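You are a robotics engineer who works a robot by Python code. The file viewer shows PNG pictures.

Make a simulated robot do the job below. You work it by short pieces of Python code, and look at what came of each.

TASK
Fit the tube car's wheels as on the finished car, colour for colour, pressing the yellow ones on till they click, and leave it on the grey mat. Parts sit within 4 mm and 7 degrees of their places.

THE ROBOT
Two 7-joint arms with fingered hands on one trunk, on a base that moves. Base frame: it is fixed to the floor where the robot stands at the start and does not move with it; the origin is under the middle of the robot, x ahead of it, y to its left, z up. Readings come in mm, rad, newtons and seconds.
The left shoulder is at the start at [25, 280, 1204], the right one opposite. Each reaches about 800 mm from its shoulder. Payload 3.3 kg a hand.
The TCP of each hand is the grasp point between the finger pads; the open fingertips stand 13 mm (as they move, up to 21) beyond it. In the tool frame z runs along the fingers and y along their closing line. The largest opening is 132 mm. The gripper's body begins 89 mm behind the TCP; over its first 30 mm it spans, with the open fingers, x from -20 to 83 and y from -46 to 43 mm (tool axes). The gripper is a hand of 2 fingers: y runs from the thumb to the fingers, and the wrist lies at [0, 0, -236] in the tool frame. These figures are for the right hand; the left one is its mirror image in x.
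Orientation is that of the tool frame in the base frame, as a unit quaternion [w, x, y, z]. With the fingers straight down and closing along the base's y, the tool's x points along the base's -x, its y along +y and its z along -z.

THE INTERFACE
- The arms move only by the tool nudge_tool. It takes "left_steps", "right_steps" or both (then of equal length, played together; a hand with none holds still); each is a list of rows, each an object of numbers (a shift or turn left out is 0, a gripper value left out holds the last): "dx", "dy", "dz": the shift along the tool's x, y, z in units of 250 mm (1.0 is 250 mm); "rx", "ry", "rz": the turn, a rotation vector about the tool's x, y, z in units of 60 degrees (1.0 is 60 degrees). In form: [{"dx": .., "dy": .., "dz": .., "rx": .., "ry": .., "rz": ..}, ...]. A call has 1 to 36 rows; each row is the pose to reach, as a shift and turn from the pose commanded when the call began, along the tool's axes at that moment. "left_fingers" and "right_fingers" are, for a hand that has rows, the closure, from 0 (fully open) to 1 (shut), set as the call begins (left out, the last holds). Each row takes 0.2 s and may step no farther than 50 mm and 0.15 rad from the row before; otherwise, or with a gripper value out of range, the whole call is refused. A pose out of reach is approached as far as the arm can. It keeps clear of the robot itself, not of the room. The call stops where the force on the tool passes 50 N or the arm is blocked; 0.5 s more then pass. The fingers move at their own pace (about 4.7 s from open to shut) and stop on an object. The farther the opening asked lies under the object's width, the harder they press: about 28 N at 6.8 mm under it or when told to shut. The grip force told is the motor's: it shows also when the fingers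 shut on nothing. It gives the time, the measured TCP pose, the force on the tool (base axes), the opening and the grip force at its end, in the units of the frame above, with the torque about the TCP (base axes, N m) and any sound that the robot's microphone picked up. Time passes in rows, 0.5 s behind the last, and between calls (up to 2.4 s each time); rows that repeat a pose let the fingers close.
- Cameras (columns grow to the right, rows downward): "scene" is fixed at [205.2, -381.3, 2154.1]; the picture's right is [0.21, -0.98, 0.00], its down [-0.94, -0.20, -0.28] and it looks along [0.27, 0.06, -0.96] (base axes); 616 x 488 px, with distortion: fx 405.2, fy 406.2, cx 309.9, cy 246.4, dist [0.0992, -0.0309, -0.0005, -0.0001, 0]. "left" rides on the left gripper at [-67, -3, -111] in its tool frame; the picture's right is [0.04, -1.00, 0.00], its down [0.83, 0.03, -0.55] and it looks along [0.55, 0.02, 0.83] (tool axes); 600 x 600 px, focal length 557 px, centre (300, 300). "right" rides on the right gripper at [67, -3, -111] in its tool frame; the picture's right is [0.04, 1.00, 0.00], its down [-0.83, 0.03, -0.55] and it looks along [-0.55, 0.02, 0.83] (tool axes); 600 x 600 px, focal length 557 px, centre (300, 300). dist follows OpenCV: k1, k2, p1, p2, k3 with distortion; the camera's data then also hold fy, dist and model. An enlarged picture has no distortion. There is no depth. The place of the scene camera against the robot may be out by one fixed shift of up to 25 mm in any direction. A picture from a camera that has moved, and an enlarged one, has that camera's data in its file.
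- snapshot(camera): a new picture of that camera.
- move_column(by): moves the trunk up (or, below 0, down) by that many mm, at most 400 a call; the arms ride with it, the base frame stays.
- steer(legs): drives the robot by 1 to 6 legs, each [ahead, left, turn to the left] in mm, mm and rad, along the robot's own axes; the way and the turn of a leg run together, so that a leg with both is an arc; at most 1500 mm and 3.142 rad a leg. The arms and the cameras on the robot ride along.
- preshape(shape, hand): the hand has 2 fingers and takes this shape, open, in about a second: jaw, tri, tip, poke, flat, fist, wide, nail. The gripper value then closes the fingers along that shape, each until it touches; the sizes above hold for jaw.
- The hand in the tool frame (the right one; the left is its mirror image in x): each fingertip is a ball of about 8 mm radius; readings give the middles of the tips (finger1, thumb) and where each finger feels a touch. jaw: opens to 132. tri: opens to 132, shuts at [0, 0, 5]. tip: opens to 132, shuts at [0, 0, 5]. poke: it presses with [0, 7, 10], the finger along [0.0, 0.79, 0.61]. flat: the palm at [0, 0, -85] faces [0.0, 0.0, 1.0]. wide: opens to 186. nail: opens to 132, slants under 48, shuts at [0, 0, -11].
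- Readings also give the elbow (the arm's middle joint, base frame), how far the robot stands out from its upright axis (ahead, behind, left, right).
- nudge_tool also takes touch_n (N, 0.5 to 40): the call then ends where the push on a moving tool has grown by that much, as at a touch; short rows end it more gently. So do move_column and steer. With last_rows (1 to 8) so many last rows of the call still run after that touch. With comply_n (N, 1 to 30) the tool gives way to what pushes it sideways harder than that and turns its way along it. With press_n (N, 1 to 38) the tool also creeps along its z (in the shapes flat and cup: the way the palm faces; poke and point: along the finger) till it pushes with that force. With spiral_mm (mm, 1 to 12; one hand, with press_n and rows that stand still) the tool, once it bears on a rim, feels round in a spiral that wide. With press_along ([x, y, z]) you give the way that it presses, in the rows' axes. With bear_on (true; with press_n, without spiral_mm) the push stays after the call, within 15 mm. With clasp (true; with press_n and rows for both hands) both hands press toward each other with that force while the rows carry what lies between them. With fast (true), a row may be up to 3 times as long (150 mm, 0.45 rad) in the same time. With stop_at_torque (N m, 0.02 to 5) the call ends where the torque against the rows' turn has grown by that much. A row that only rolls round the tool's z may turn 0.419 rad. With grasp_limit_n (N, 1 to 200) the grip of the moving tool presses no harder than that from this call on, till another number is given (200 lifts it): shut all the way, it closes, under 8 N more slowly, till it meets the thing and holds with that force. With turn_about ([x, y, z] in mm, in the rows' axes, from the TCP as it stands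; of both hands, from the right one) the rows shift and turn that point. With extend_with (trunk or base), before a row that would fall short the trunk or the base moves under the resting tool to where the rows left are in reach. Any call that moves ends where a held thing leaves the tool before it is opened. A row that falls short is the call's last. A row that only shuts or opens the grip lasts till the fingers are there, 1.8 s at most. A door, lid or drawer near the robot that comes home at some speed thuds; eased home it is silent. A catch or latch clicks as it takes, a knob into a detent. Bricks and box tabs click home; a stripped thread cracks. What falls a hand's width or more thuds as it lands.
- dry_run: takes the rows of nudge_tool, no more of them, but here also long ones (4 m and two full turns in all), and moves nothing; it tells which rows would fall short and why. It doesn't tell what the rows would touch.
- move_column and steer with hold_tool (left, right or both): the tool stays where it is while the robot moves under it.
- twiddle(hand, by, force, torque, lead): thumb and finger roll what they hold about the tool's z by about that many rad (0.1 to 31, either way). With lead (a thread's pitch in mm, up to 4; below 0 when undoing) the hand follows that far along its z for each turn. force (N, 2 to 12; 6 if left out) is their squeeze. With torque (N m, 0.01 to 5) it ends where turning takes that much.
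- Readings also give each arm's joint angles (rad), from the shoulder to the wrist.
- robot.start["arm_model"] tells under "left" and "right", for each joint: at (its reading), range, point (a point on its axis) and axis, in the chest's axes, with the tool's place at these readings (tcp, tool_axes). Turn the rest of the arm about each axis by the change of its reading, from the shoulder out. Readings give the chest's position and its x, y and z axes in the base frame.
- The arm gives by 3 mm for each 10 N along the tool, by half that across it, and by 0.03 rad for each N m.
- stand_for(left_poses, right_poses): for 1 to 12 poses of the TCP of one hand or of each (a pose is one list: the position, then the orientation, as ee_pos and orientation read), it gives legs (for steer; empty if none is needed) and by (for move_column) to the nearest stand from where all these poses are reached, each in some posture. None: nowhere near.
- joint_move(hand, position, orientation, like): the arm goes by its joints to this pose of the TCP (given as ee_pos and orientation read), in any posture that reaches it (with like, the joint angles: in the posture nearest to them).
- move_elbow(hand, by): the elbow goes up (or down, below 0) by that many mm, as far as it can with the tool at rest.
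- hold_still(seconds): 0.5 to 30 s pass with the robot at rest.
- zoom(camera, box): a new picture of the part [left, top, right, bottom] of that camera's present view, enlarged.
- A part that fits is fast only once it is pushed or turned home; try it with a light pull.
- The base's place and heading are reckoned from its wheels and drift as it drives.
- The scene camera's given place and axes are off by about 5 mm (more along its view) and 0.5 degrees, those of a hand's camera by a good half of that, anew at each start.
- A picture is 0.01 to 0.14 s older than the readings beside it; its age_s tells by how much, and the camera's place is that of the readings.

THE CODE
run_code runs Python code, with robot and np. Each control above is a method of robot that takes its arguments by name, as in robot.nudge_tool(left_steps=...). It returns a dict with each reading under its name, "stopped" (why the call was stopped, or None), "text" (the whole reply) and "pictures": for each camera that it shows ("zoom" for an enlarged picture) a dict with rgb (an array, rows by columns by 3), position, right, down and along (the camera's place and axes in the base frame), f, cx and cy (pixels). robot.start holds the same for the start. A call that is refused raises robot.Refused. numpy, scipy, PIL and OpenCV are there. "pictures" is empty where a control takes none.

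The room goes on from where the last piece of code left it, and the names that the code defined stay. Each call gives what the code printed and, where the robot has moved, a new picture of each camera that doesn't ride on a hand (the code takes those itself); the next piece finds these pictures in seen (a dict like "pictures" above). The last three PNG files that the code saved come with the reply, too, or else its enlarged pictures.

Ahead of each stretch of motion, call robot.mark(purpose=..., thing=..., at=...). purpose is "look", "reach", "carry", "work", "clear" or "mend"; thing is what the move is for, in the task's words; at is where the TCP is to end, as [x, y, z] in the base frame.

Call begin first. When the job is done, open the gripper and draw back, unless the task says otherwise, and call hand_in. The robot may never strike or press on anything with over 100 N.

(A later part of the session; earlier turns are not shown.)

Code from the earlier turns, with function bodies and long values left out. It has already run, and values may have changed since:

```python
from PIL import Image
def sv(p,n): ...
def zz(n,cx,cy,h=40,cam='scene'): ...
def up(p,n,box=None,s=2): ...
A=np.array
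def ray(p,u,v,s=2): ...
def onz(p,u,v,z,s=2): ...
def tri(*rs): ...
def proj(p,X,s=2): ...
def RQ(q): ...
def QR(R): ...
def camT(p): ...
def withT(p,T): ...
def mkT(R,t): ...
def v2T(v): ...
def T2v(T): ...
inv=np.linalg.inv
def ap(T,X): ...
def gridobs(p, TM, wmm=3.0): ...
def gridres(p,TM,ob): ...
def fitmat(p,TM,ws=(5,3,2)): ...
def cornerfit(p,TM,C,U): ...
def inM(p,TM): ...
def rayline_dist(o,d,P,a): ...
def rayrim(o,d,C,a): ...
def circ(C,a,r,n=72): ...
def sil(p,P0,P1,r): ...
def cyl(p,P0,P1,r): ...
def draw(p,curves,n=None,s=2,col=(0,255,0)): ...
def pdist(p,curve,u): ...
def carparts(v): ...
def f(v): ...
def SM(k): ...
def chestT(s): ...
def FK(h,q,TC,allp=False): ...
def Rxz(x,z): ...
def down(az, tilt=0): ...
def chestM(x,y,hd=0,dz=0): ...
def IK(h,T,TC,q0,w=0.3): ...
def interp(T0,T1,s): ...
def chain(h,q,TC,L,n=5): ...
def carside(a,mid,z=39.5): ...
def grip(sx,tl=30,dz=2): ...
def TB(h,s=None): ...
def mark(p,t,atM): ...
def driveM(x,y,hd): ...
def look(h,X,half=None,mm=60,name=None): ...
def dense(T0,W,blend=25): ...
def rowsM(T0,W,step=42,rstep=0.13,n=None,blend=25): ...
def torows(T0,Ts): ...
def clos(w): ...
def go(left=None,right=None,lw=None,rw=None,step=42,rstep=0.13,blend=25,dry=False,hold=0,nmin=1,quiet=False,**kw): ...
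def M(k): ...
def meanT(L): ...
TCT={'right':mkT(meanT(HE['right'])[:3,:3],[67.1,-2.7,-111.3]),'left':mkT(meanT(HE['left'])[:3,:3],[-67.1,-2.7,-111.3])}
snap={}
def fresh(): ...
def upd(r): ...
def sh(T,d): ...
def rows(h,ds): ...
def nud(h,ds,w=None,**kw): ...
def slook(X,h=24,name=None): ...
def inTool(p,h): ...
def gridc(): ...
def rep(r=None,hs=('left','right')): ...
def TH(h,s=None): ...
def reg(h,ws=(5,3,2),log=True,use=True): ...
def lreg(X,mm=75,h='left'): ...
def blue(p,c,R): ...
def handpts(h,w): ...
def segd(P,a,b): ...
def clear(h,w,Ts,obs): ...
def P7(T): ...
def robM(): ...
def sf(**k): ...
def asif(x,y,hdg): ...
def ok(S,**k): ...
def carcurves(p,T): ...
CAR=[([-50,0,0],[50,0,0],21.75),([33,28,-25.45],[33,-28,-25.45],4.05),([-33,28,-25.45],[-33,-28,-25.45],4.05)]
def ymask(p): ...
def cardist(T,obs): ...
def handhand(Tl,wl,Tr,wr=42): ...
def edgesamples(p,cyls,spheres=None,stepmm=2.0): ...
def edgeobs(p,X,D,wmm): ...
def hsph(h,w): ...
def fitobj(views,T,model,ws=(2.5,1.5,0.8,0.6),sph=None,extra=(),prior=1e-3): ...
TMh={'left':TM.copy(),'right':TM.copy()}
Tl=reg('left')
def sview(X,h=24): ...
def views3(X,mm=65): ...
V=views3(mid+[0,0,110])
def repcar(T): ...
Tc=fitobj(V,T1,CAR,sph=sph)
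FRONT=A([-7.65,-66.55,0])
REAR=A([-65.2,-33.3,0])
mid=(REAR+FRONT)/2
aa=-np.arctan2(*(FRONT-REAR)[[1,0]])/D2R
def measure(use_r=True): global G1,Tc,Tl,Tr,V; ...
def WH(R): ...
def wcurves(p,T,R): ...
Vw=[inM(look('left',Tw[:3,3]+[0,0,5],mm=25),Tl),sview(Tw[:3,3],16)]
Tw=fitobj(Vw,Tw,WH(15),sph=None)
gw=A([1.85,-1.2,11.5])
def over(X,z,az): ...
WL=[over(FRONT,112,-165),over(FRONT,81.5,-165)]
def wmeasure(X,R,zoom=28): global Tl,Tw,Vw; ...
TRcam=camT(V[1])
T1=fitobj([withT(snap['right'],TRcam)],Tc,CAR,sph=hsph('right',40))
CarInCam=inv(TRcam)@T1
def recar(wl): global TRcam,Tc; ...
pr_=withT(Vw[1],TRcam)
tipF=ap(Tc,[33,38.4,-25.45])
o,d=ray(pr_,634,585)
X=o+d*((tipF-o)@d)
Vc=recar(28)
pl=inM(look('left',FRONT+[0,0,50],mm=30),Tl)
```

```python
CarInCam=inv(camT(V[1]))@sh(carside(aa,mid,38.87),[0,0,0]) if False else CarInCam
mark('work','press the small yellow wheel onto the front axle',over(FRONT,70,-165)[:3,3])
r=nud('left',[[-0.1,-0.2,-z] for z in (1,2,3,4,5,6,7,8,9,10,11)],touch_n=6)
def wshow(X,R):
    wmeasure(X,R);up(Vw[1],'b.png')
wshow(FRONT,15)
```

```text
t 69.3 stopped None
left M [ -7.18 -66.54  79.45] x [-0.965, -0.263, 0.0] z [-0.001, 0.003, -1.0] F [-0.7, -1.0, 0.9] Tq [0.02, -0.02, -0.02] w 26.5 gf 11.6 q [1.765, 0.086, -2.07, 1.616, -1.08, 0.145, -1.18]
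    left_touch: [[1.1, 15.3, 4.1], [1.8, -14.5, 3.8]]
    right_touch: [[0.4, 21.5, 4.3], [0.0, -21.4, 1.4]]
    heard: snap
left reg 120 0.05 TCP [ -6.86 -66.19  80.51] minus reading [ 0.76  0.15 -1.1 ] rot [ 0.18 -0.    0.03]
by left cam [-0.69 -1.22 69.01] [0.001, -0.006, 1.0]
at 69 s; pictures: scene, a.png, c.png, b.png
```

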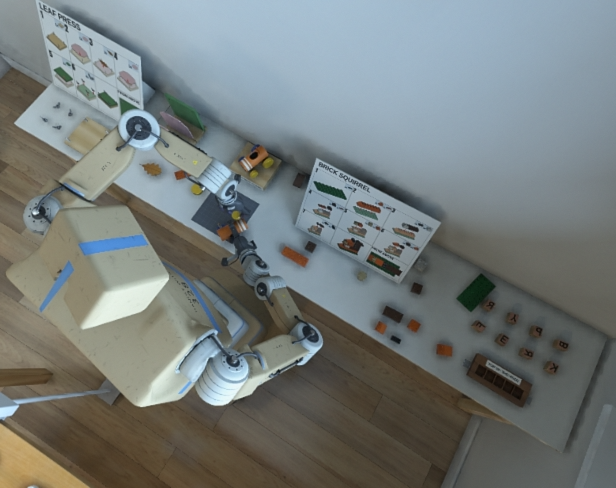

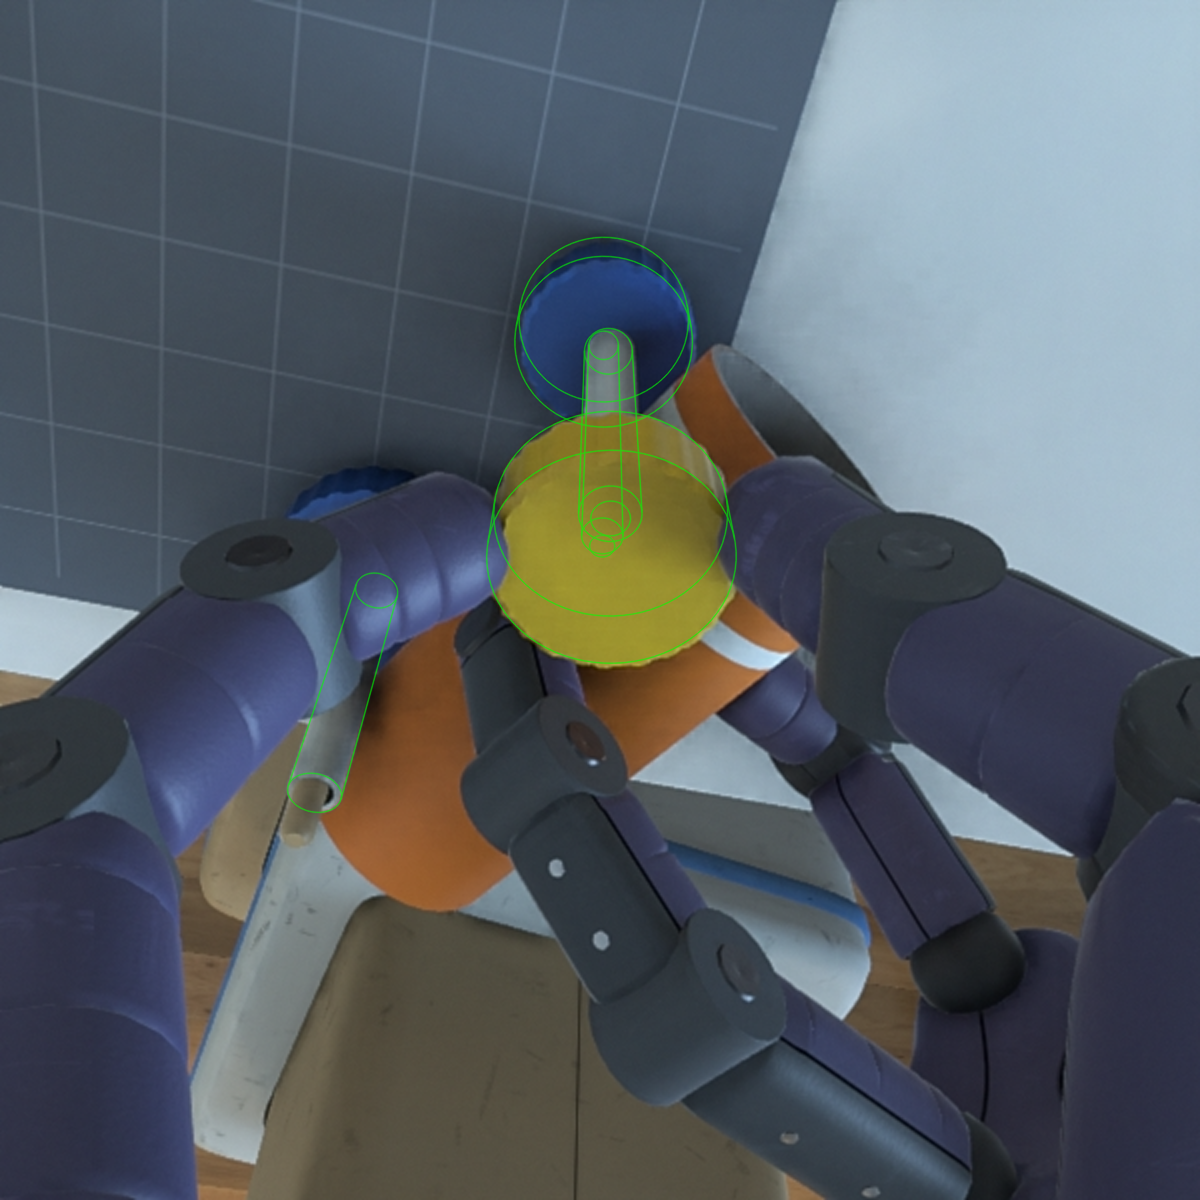

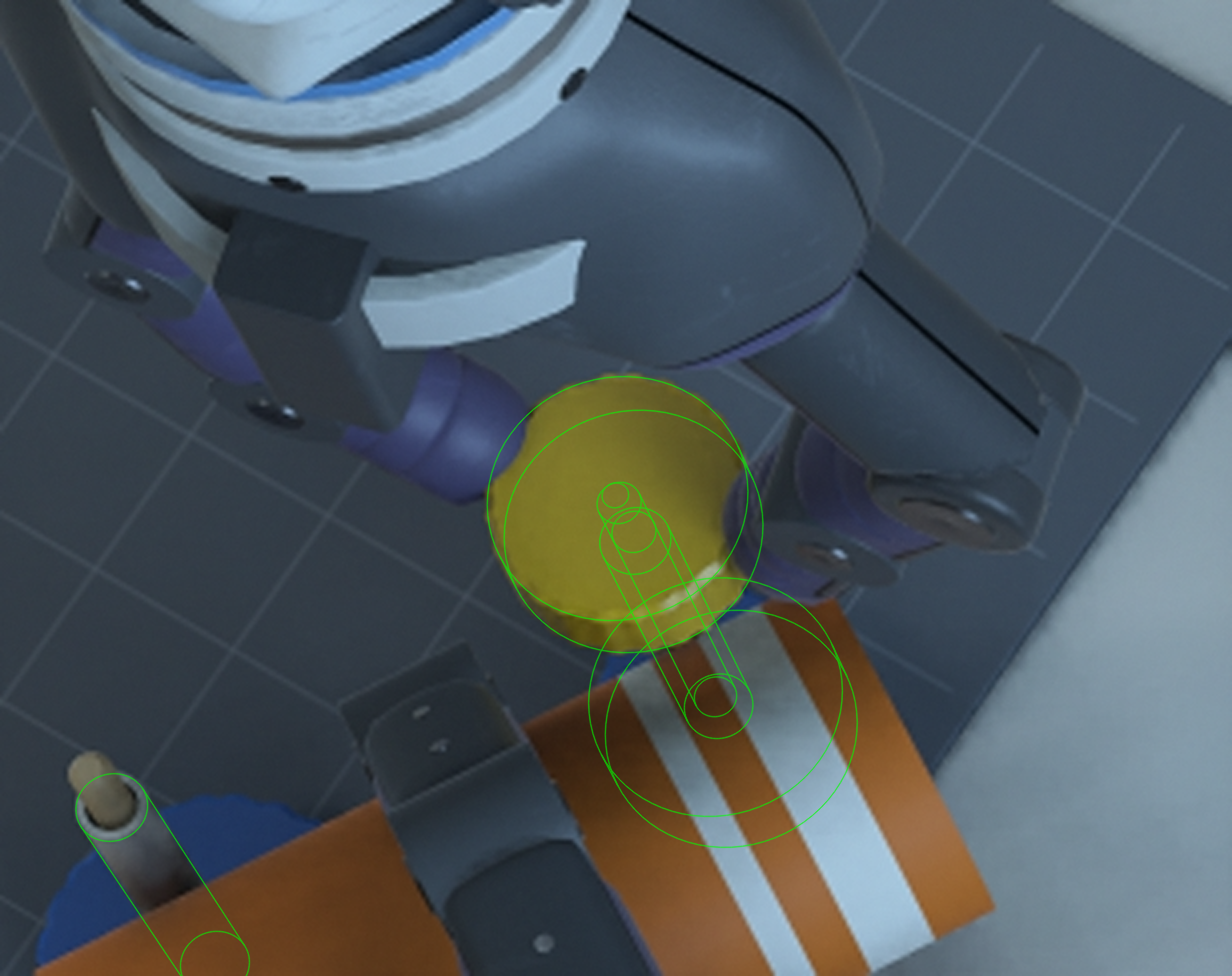

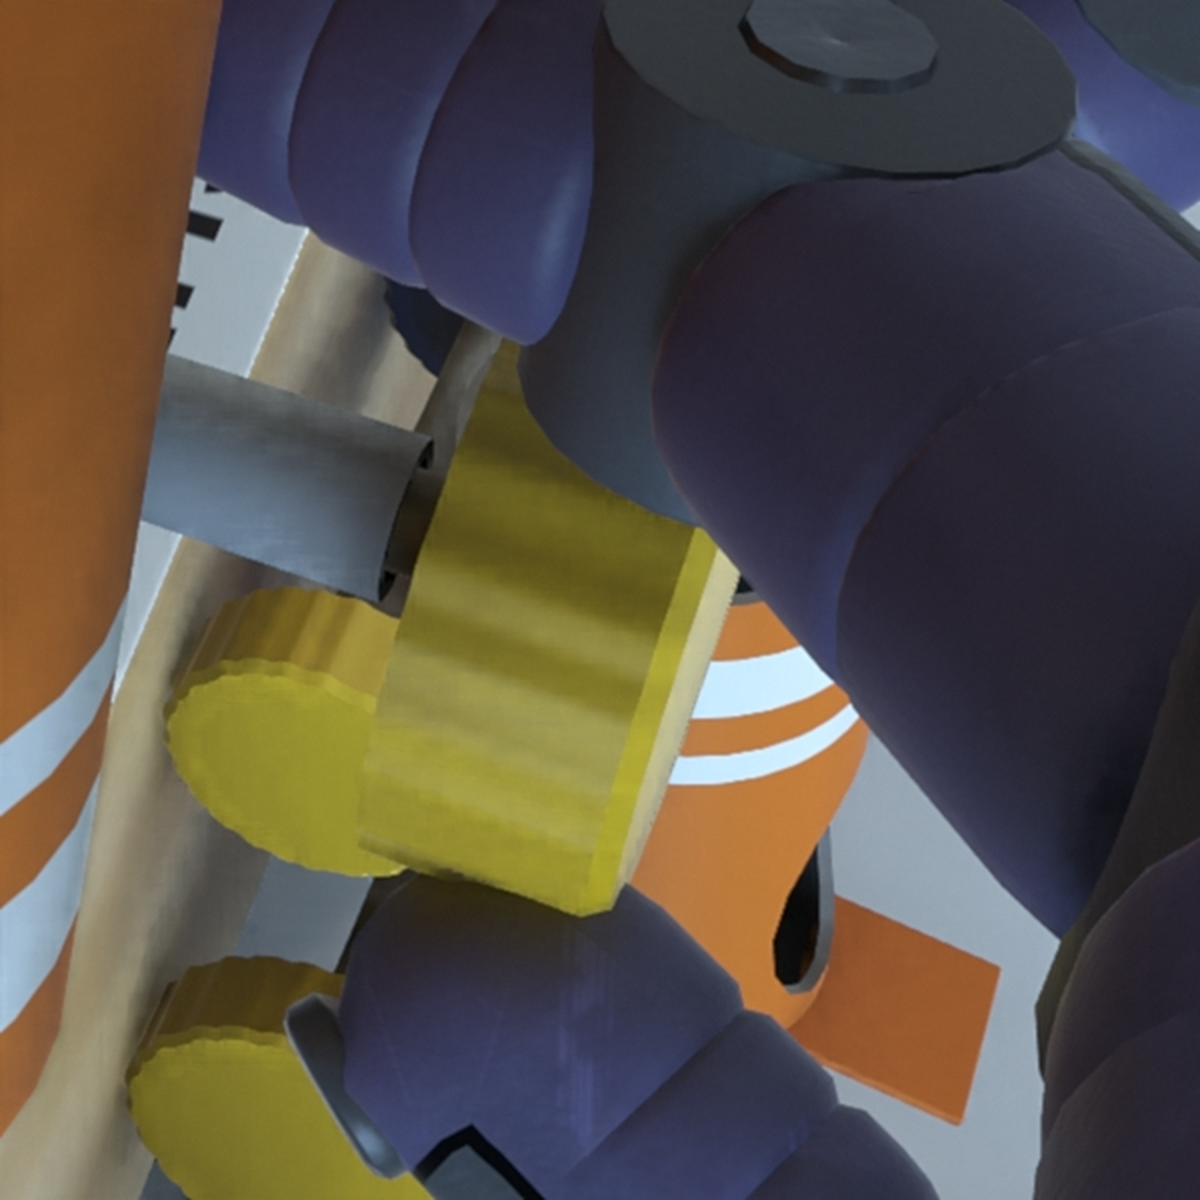

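```python
r=nud('left',[[0,0,-z] for z in (0.7,1.4,2.0)],touch_n=4)
wshow(FRONT,15);im1=Vw[1]['rgb'];z1=Tw[2,3]
r=nud('left',[[0,0,z] for z in (1,2,2.6,2.6,2.6)])
wshow(FRONT,15);im2=Vw[1]['rgb']
Image.fromarray(np.concatenate([im1,im2],1).astype('uint8')).save('b.png')
Vc=recar(28)
```

```text
t 70.7 stopped stopped in row 3 (left hand): the force on the tool changed by as much as was asked; the commanded pose now lies on the row's line, as far along as the tool got
left M [ -6.75 -66.64  79.57] x [-0.965, -0.262, -0.0] z [0.0, 0.001, -1.0] F [0.8, 1.0, 2.0] Tq [0.0, -0.02, 0.02] w 27.0 gf 25.9 q [1.761, 0.086, -2.072, 1.614, -1.08, 0.143, -1.182]
    left_touch: [[0.8, 16.1, 3.8], [0.6, -13.8, 4.5]]
    right_touch: [[0.2, 20.9, 4.0], [-0.4, -20.7, 2.1]]
left reg 120 0.04 TCP [ -6.97 -66.31  79.59] minus reading [ 0.54  0.48 -1.08] rot [0.27 0.04 0.07]
by left cam [-0.8  -1.34 68.08] [0.001, -0.006, 1.0]
t 71.8 stopped None
left M [ -6.98 -66.12  82.19] x [-0.965, -0.263, 0.001] z [-0.002, 0.003, -1.0] F [-0.1, -0.2, -1.3] Tq [-0.02, 0.0, 0.01] w 26.5 gf 11.7 q [1.765, 0.087, -2.068, 1.618, -1.082, 0.145, -1.18]
    left_mean force: [-0.35, 0.24, -1.31]
    left_touch: [[1.0, 14.3, 4.1], [1.2, -14.0, 4.2]]
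    right_mean force: [0.01, 0.45, 1.83]
    right_touch: [[0.2, 21.1, 3.2], [0.6, -21.3, 1.6]]
left reg 121 0.05 TCP [ -6.82 -66.1   81.26] minus reading [ 0.71  0.5  -2.02] rot [ 0.17 -0.05  0.03]
by left cam [-0.64 -1.13 69.75] [0.001, -0.006, 1.0]
fit [(104, 0.07), (153, 0.07)]
car c [-49.91 -73.5   39.06] left axis [-0.011, -0.003, 1.0] front end [-0.62 -1.49 11.54] rear end [-0.1  -1.52 10.99]
tops [-1.37 -1.68 77.93] [-0.85 -1.71 77.39]
at 72 s; pictures: scene, a.png, c.png, b.png
```

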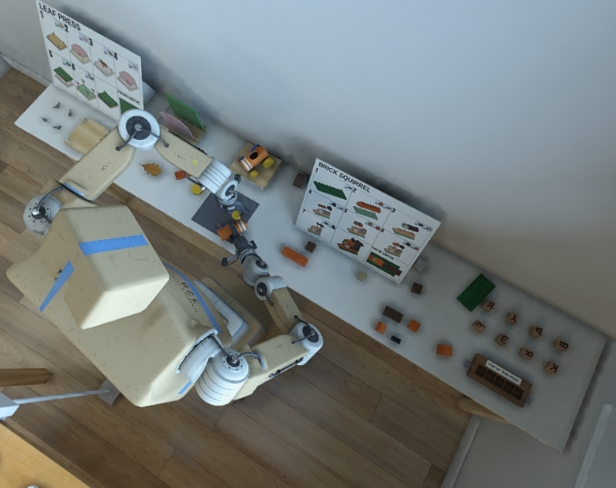

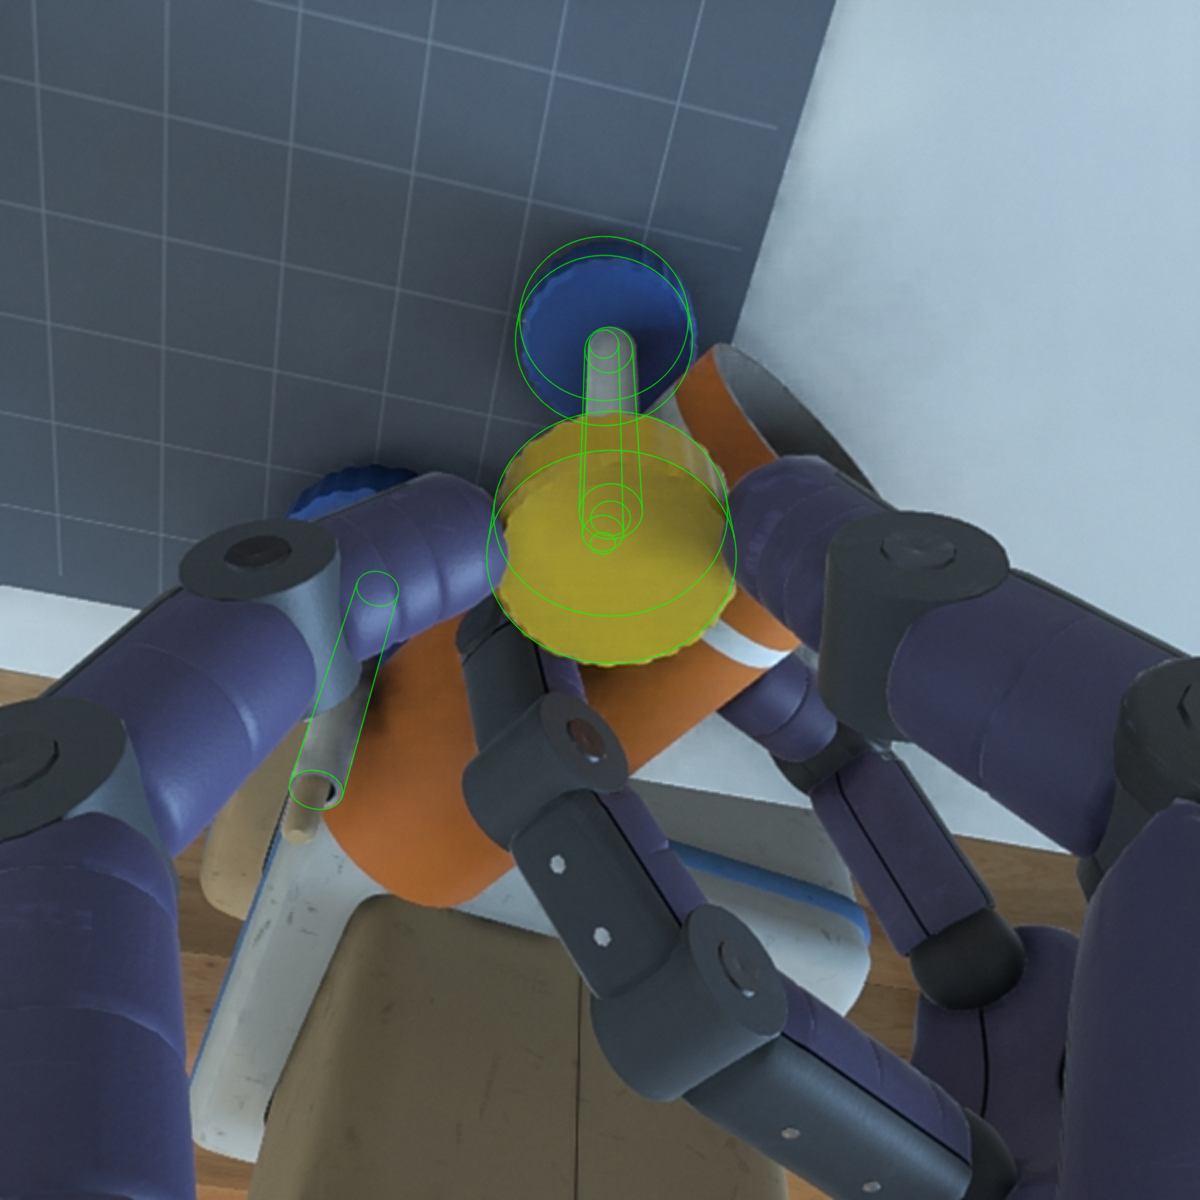

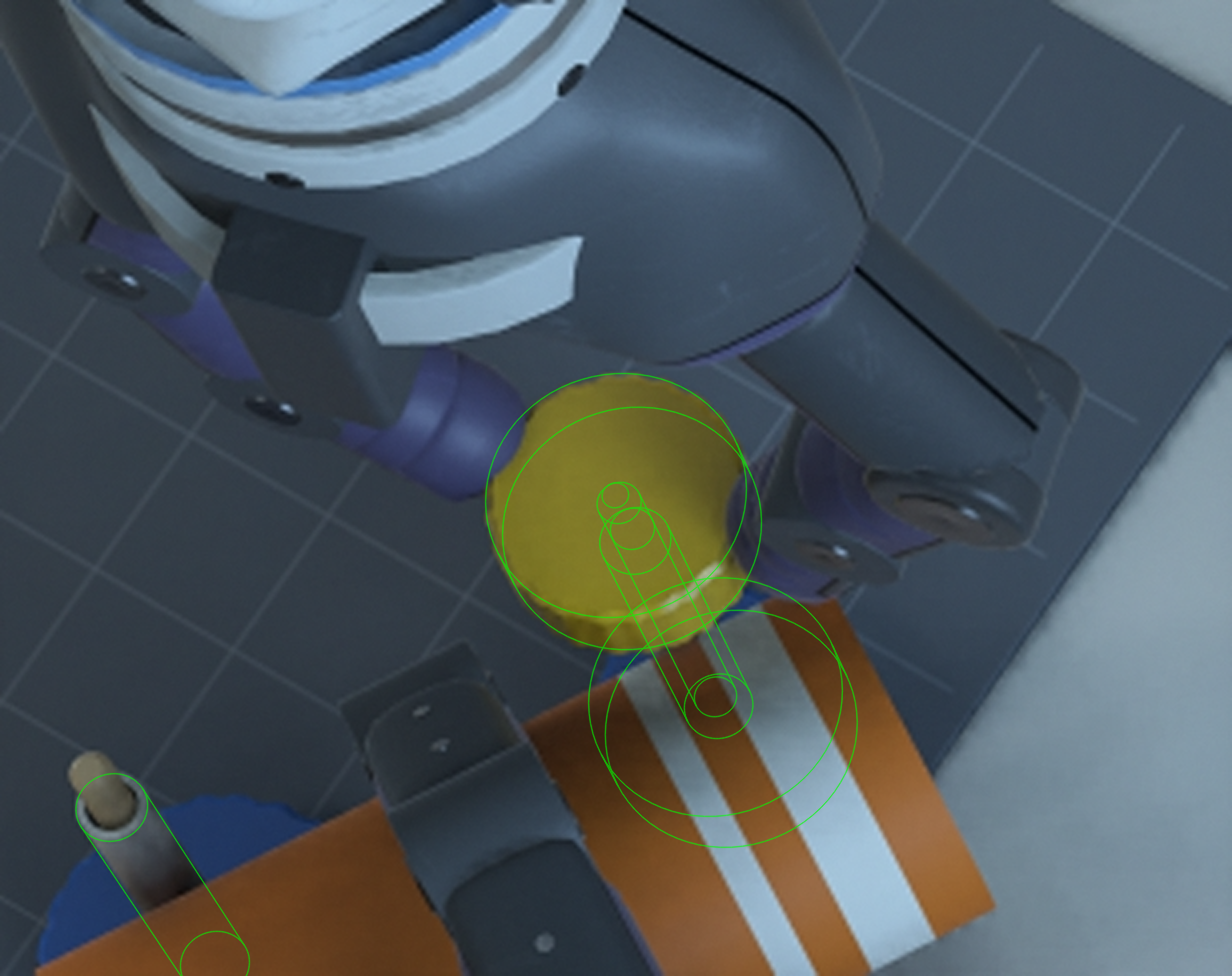

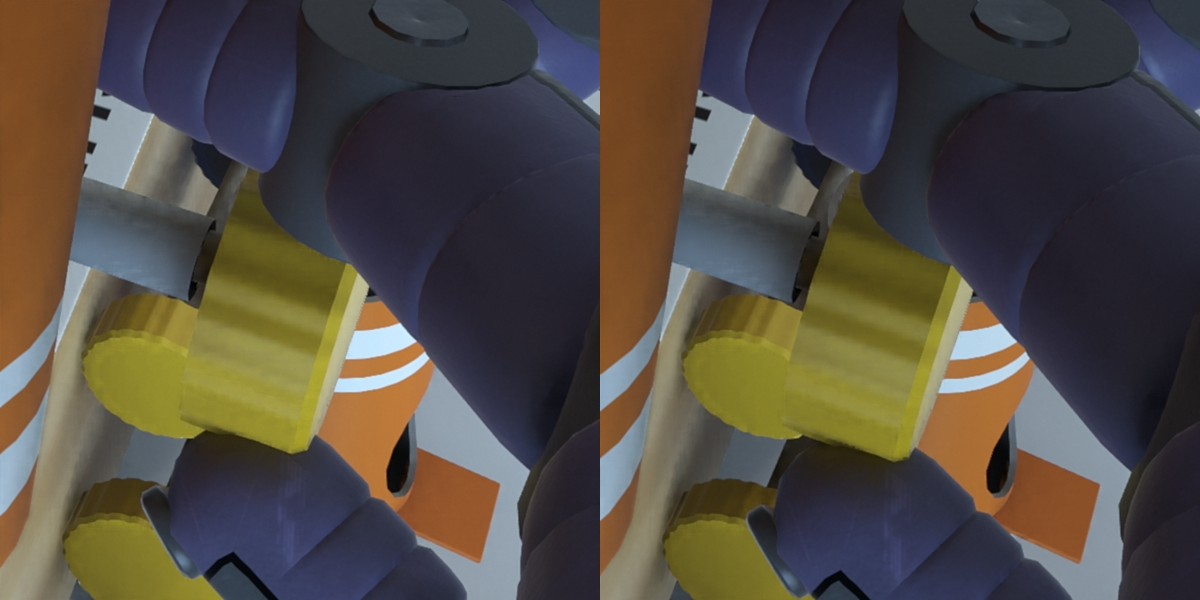

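```python
mark('clear','small yellow wheel',over(FRONT,115,-165)[:3,3])
r=nud('left',[[0,0,0]],w=40)
Y2=A([20.0,137.5,0]);g=Y2-down(-75)@A([0.5,-1.6,0])
T0=TH('left')
WL=[sh(T0,[3,6,32]),mkT(down(-125),[8,20,115]),mkT(down(-75),g+[0,0,60]),mkT(down(-75),g+[0,0,17])]
TT=rowsM(T0,WL,blend=20)
print(A([handhand(T,54,TH('right')) for T in TT]).round())
obs=[(REAR,REAR+[0,0,76],2.5),(ap(Tc,[-50,0,0]),ap(Tc,[50,0,0]),22)]+[(FRONT+[0,0,75]+e,FRONT+[0,0,75]-e,6) for e in circ([0,0,0],[0,0,1],10,8)[:4]]
print(clear('left',44,TT,obs));go(left=WL,blend=20,dry=True)
```

```text
t 72.9 stopped None
left M [ -6.72 -66.04  81.65] x [-0.965, -0.263, 0.001] z [-0.002, 0.003, -1.0] F [0.3, -0.2, 0.8] Tq [0.02, 0.0, 0.01] w 39.1 gf 0.0 q [1.766, 0.087, -2.068, 1.618, -1.082, 0.147, -1.18]
    left_mean force: [0.06, -0.2, -0.42]
    right_mean force: [0.1, 0.06, 1.77]
    right_touch: [[-0.2, 21.2, 3.5], [-0.4, -21.0, 2.6]]
[ 29.  39.  43.  51.  61.  73.  86. 100. 111. 122. 132. 142. 151. 161. 160. 159.]
[ 10.  21.  22.  26.  35.  48.  62.  76.  93. 107. 116. 125. 135. 144. 144. 144.]
16 every row is in reach
left fingertips at the last pose, as now bent (base frame): [[701.0, 155.0, 777.0], [758.0, 149.0, 777.0]]
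at 73 s; pictures: scene
```

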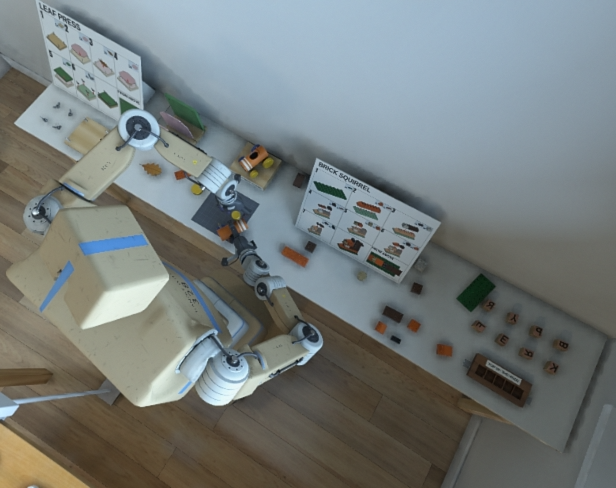

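```python
mark('reach','big yellow wheel',Y2+[0,0,11])
go(left=WL,blend=20,lw=55)
try: Tl=reg('left')
except Exception as e: print(e);Tl=TMh['left']
b=inM(snap['left'],Tl)
Ty=fitobj([b],mkT(np.eye(3),Y2+[0,0,-2]),WH(21),prior=1);print(Ty[:3,3],'in tool',ap(inv(camT(b)@inv(TCT['left'])),Ty[:3,3]))
draw(b,wcurves(b,Ty,21)+gridc(),'a.png');up(snap['right'],'b.png')
```

```text
rows 16
t 77.1 stopped None
left M [ 20.94 136.51  16.13] x [0.256, -0.967, 0.001] z [0.006, 0.001, -1.0] F [-0.4, 1.6, 0.8] Tq [-0.03, -0.01, 0.02] w 54.1 gf 0.0 q [1.569, 0.712, -2.061, 1.726, -1.07, -0.103, -0.147]
    right_touch: [[-0.4, 21.3, 3.5], [0.6, -20.7, 2.0]]
left reg 196 0.02 TCP [ 20.72 134.59  16.37] minus reading [ 0.48 -1.42 -1.78] rot [-0.02  0.28 -0.03]
fit [(75, 0.18)]
[ 18.61 137.89  -2.45] in tool [-3.72  1.21 18.82]
at 77 s; pictures: scene, a.png, b.png
```

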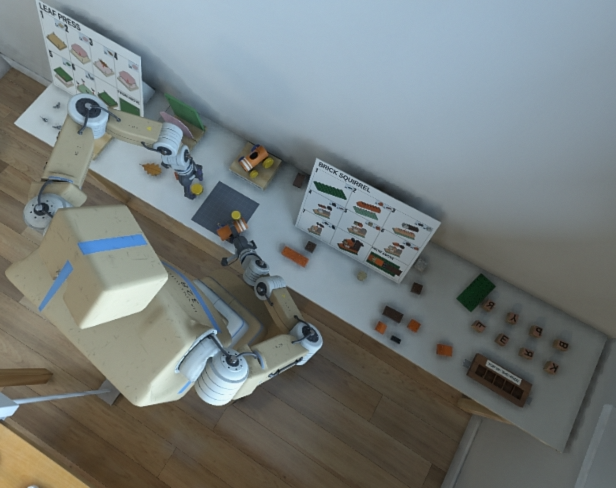

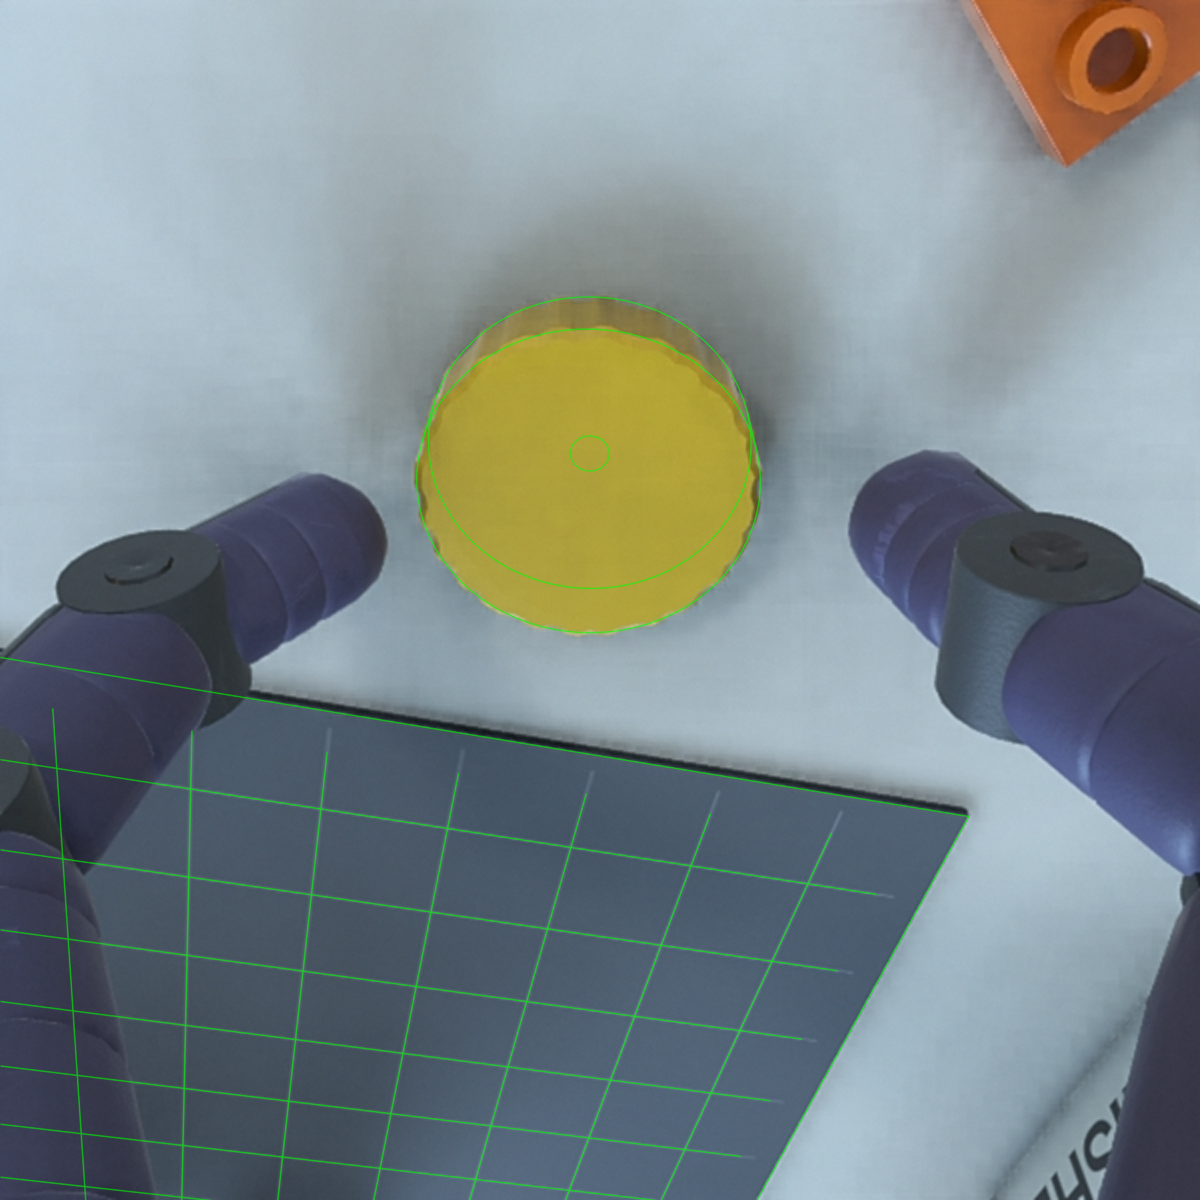

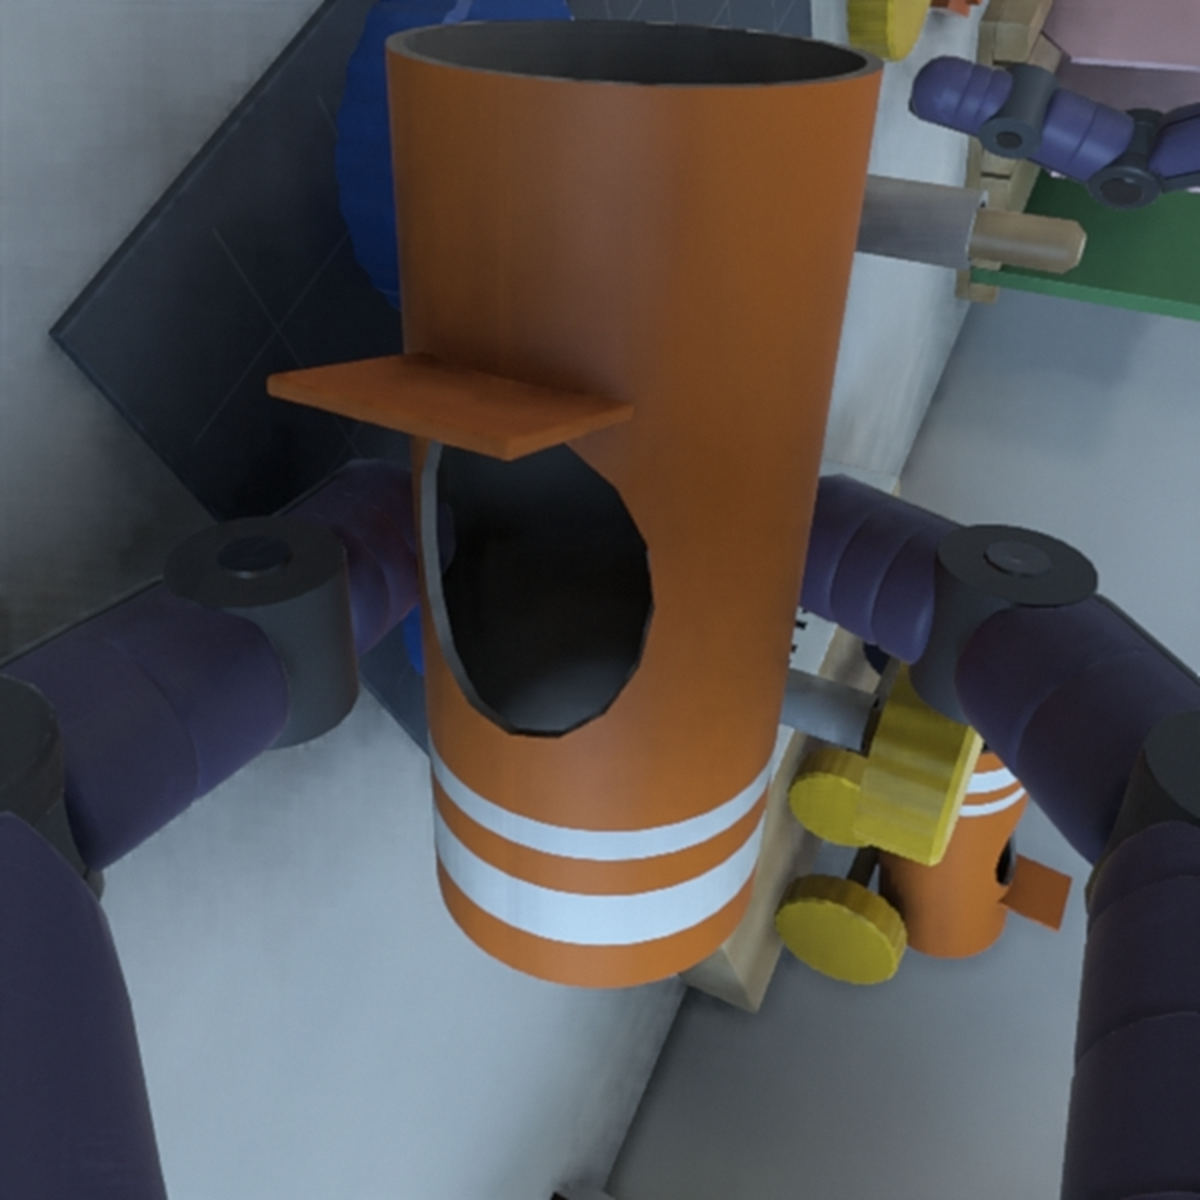

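```python
d=TH('left')[:3,:3]@A([-3.9,2.4,0])*[1,1,0]
r=nud('left',[d*0.7+[0,0,-2]]+[d+[0,0,-z] for z in (4,5.5,6.5,7.3,8.1,8.9,9.7,10.5)],touch_n=1.5)
Tl=reg('left');b=inM(snap['left'],Tl)
Ty=fitobj([b],Ty,WH(21),prior=1);e=ap(inv(camT(b)@inv(TCT['left'])),Ty[:3,3]);print(Ty[:3,3],'in tool',e)
if abs(e[0]-0.5)<1.5:
    r=nud('left',[[0,0,0]],w=0,grasp_limit_n=26)
up(snap['left'],'a.png')
```

```text
t 78.9 stopped stopped in row 6 (left hand): the force on the tool changed by as much as was asked; the commanded pose now lies on the row's line, as far along as the tool got
left M [ 17.68 137.76   9.43] x [0.255, -0.967, 0.002] z [0.004, -0.001, -1.0] F [0.7, 0.0, 1.7] Tq [0.0, 0.03, 0.01] w 53.9 gf 0.1 q [1.552, 0.721, -2.065, 1.728, -1.056, -0.117, -0.157]
    left_touch: [[0.1, 35.5, 14.8], -]
    right_touch: [[-0.3, 21.4, 2.2], [-0.8, -21.0, 1.9]]
left reg 172 0.02 TCP [ 17.2  137.71   9.74] minus reading [ 0.01 -1.47 -1.47] rot [0.03 0.27 0.01]
fit [(75, 0.17)]
[ 18.57 137.88  -2.49] in tool [ 0.18 -1.37 12.23]
t 80.4 stopped None
left M [ 17.28 137.96   9.22] x [0.255, -0.967, 0.002] z [0.006, -0.0, -1.0] F [0.0, -0.2, -0.8] Tq [0.01, 0.01, -0.01] w 38.0 gf 25.9 q [1.55, 0.721, -2.066, 1.728, -1.054, -0.119, -0.155]
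    left_mean force: [-0.26, 0.09, 0.98]
    left_touch: [[-0.5, 22.6, 5.1], [-0.1, -19.4, 5.0]]
    right_mean force: [-0.48, -0.41, 1.95]
    right_touch: [[-0.3, 21.4, 2.9], [-0.1, -21.0, 1.7]]
at 80 s; pictures: scene, a.png
```

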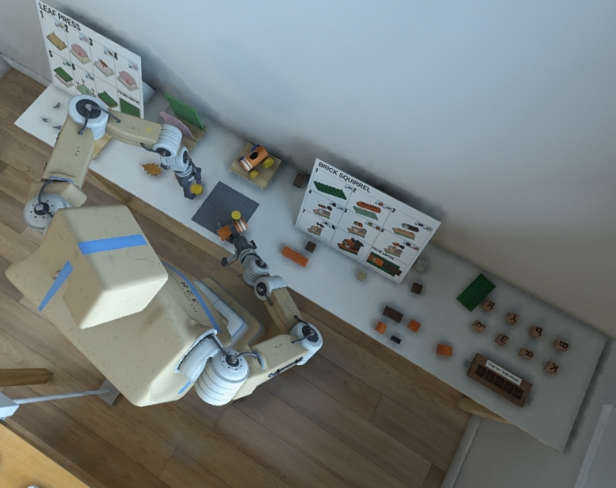

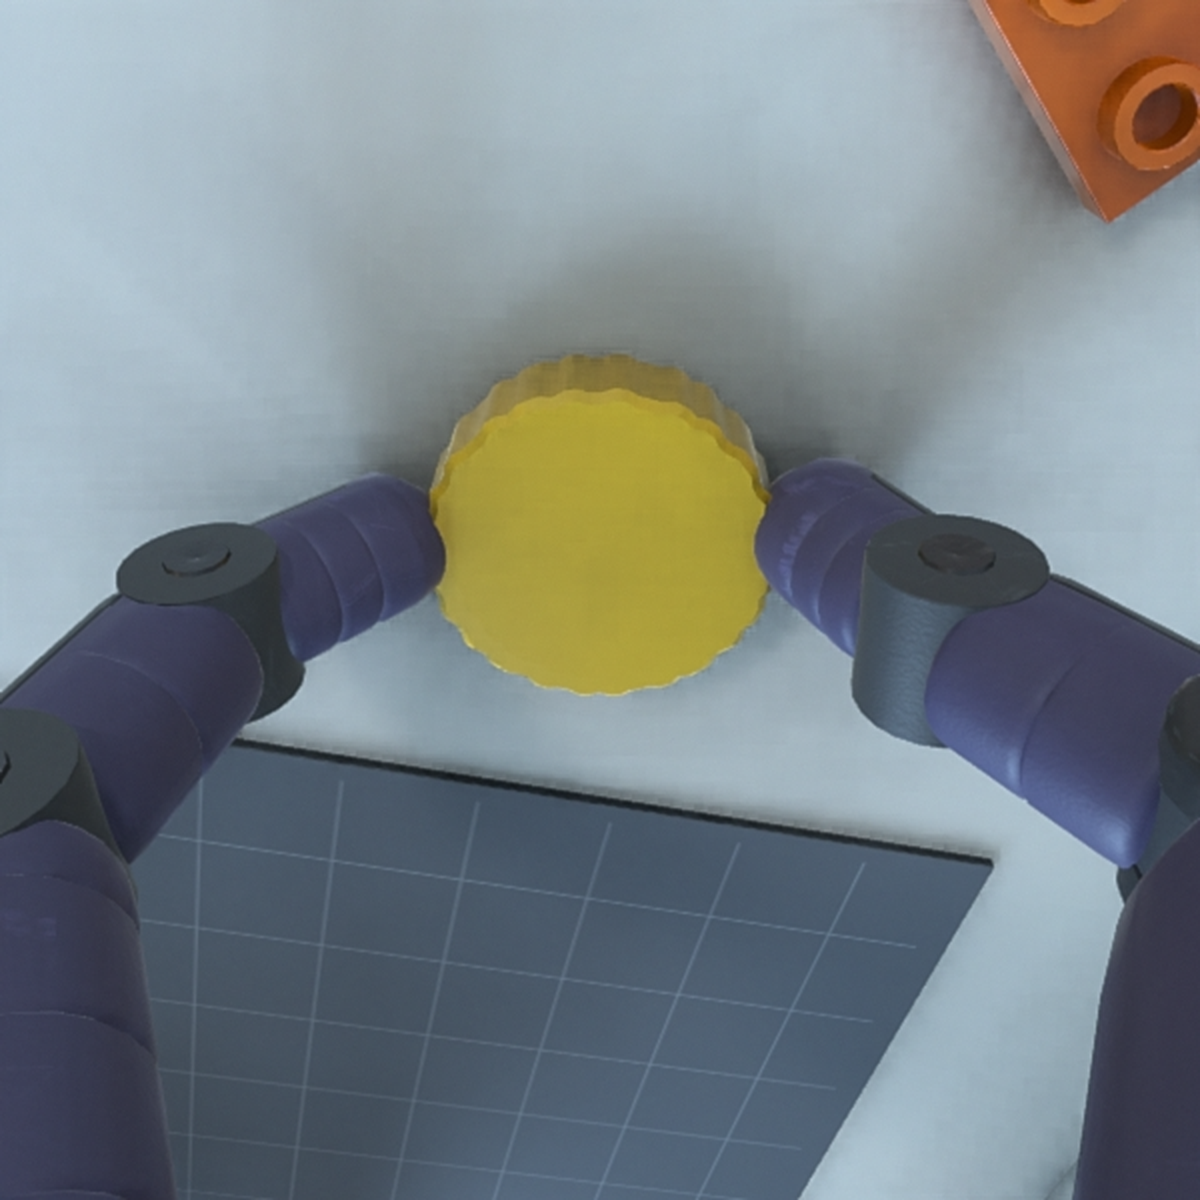

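```python
Tl=reg('left');b=inM(snap['left'],Tl)
Ty=fitobj([b,sview(Y2,16)],Ty,WH(21),prior=1);gw=ap(inv(camT(b)@inv(TCT['left'])),Ty[:3,3]);print(Ty[:3,3],gw)
RT=REAR+[-0.6,-1.3,0]
mark('carry','big yellow wheel',over(RT,80.5,-75)[:3,3])
T0=TH('left');WL=[sh(T0,[0,0,40]),over(RT+[25,55,0],108,-75),over(RT,104,-75),over(RT,81,-75)]
TT=rowsM(T0,WL,step=34);print(A([handhand(T,42,TH('right')) for T in TT]).round());print(clear('left',42,TT,obs))
go(left=WL,step=34,hold=1)
wmeasure(REAR,21);Vc=recar(40)
pl=inM(look('left',REAR+[0,0,50],mm=36),Tl)
for p,n in zip([pl,withT(Vw[1],TRcam),Vc[1]],'abc'):draw(p,wcurves(p,Tw,21)+carcurves(p,Tc),n+'.png')
```

```text
left reg 163 0.02 TCP [ 17.27 137.86   9.23] minus reading [-0.   -1.57 -1.46] rot [0.04 0.27 0.01]
fit [(68, 0.22), (65, 0.19)]
[ 17.57 137.4   -2.16] [ 0.52 -0.15 11.39]
[160. 159. 140. 119. 101.  83.  64.  47.  26.  21.]
[144. 142. 122.  99.  78.  60.  43.  32.  27.  19.]
rows 10
t 83.4 stopped None
left M [-67.39 -31.68  92.42] x [0.256, -0.967, 0.001] z [-0.001, -0.001, -1.0] F [-0.2, 0.3, -0.1] Tq [-0.01, 0.05, -0.03] w 37.6 gf 26.5 q [1.754, 0.222, -1.974, 1.988, -1.173, -0.003, 0.595]
    left_touch: [[-0.2, 23.5, 5.1], [-0.1, -19.4, 4.0]]
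    right_touch: [[0.2, 21.2, 3.3], [-0.7, -20.8, 1.7]]
left reg 116 0.05 TCP [-66.66 -33.08  93.37] minus reading [ 0.73 -2.97 -0.51] rot [-0.12  0.38  0.01]
by left cam [-1.26 -0.28 81.98] [0.008, 0.003, 1.0]
fit [(57, 0.09), (131, 0.07)]
car c [-49.91 -73.41  39.04] left axis [-0.003, -0.0, 1.0] front end [-0.87 -1.35 11.17] rear end [-0.45 -1.56 10.99]
tops [-1.07 -1.35 77.57] [-0.66 -1.56 77.39]
at 83 s; pictures: scene, a.png, b.png, c.png
```

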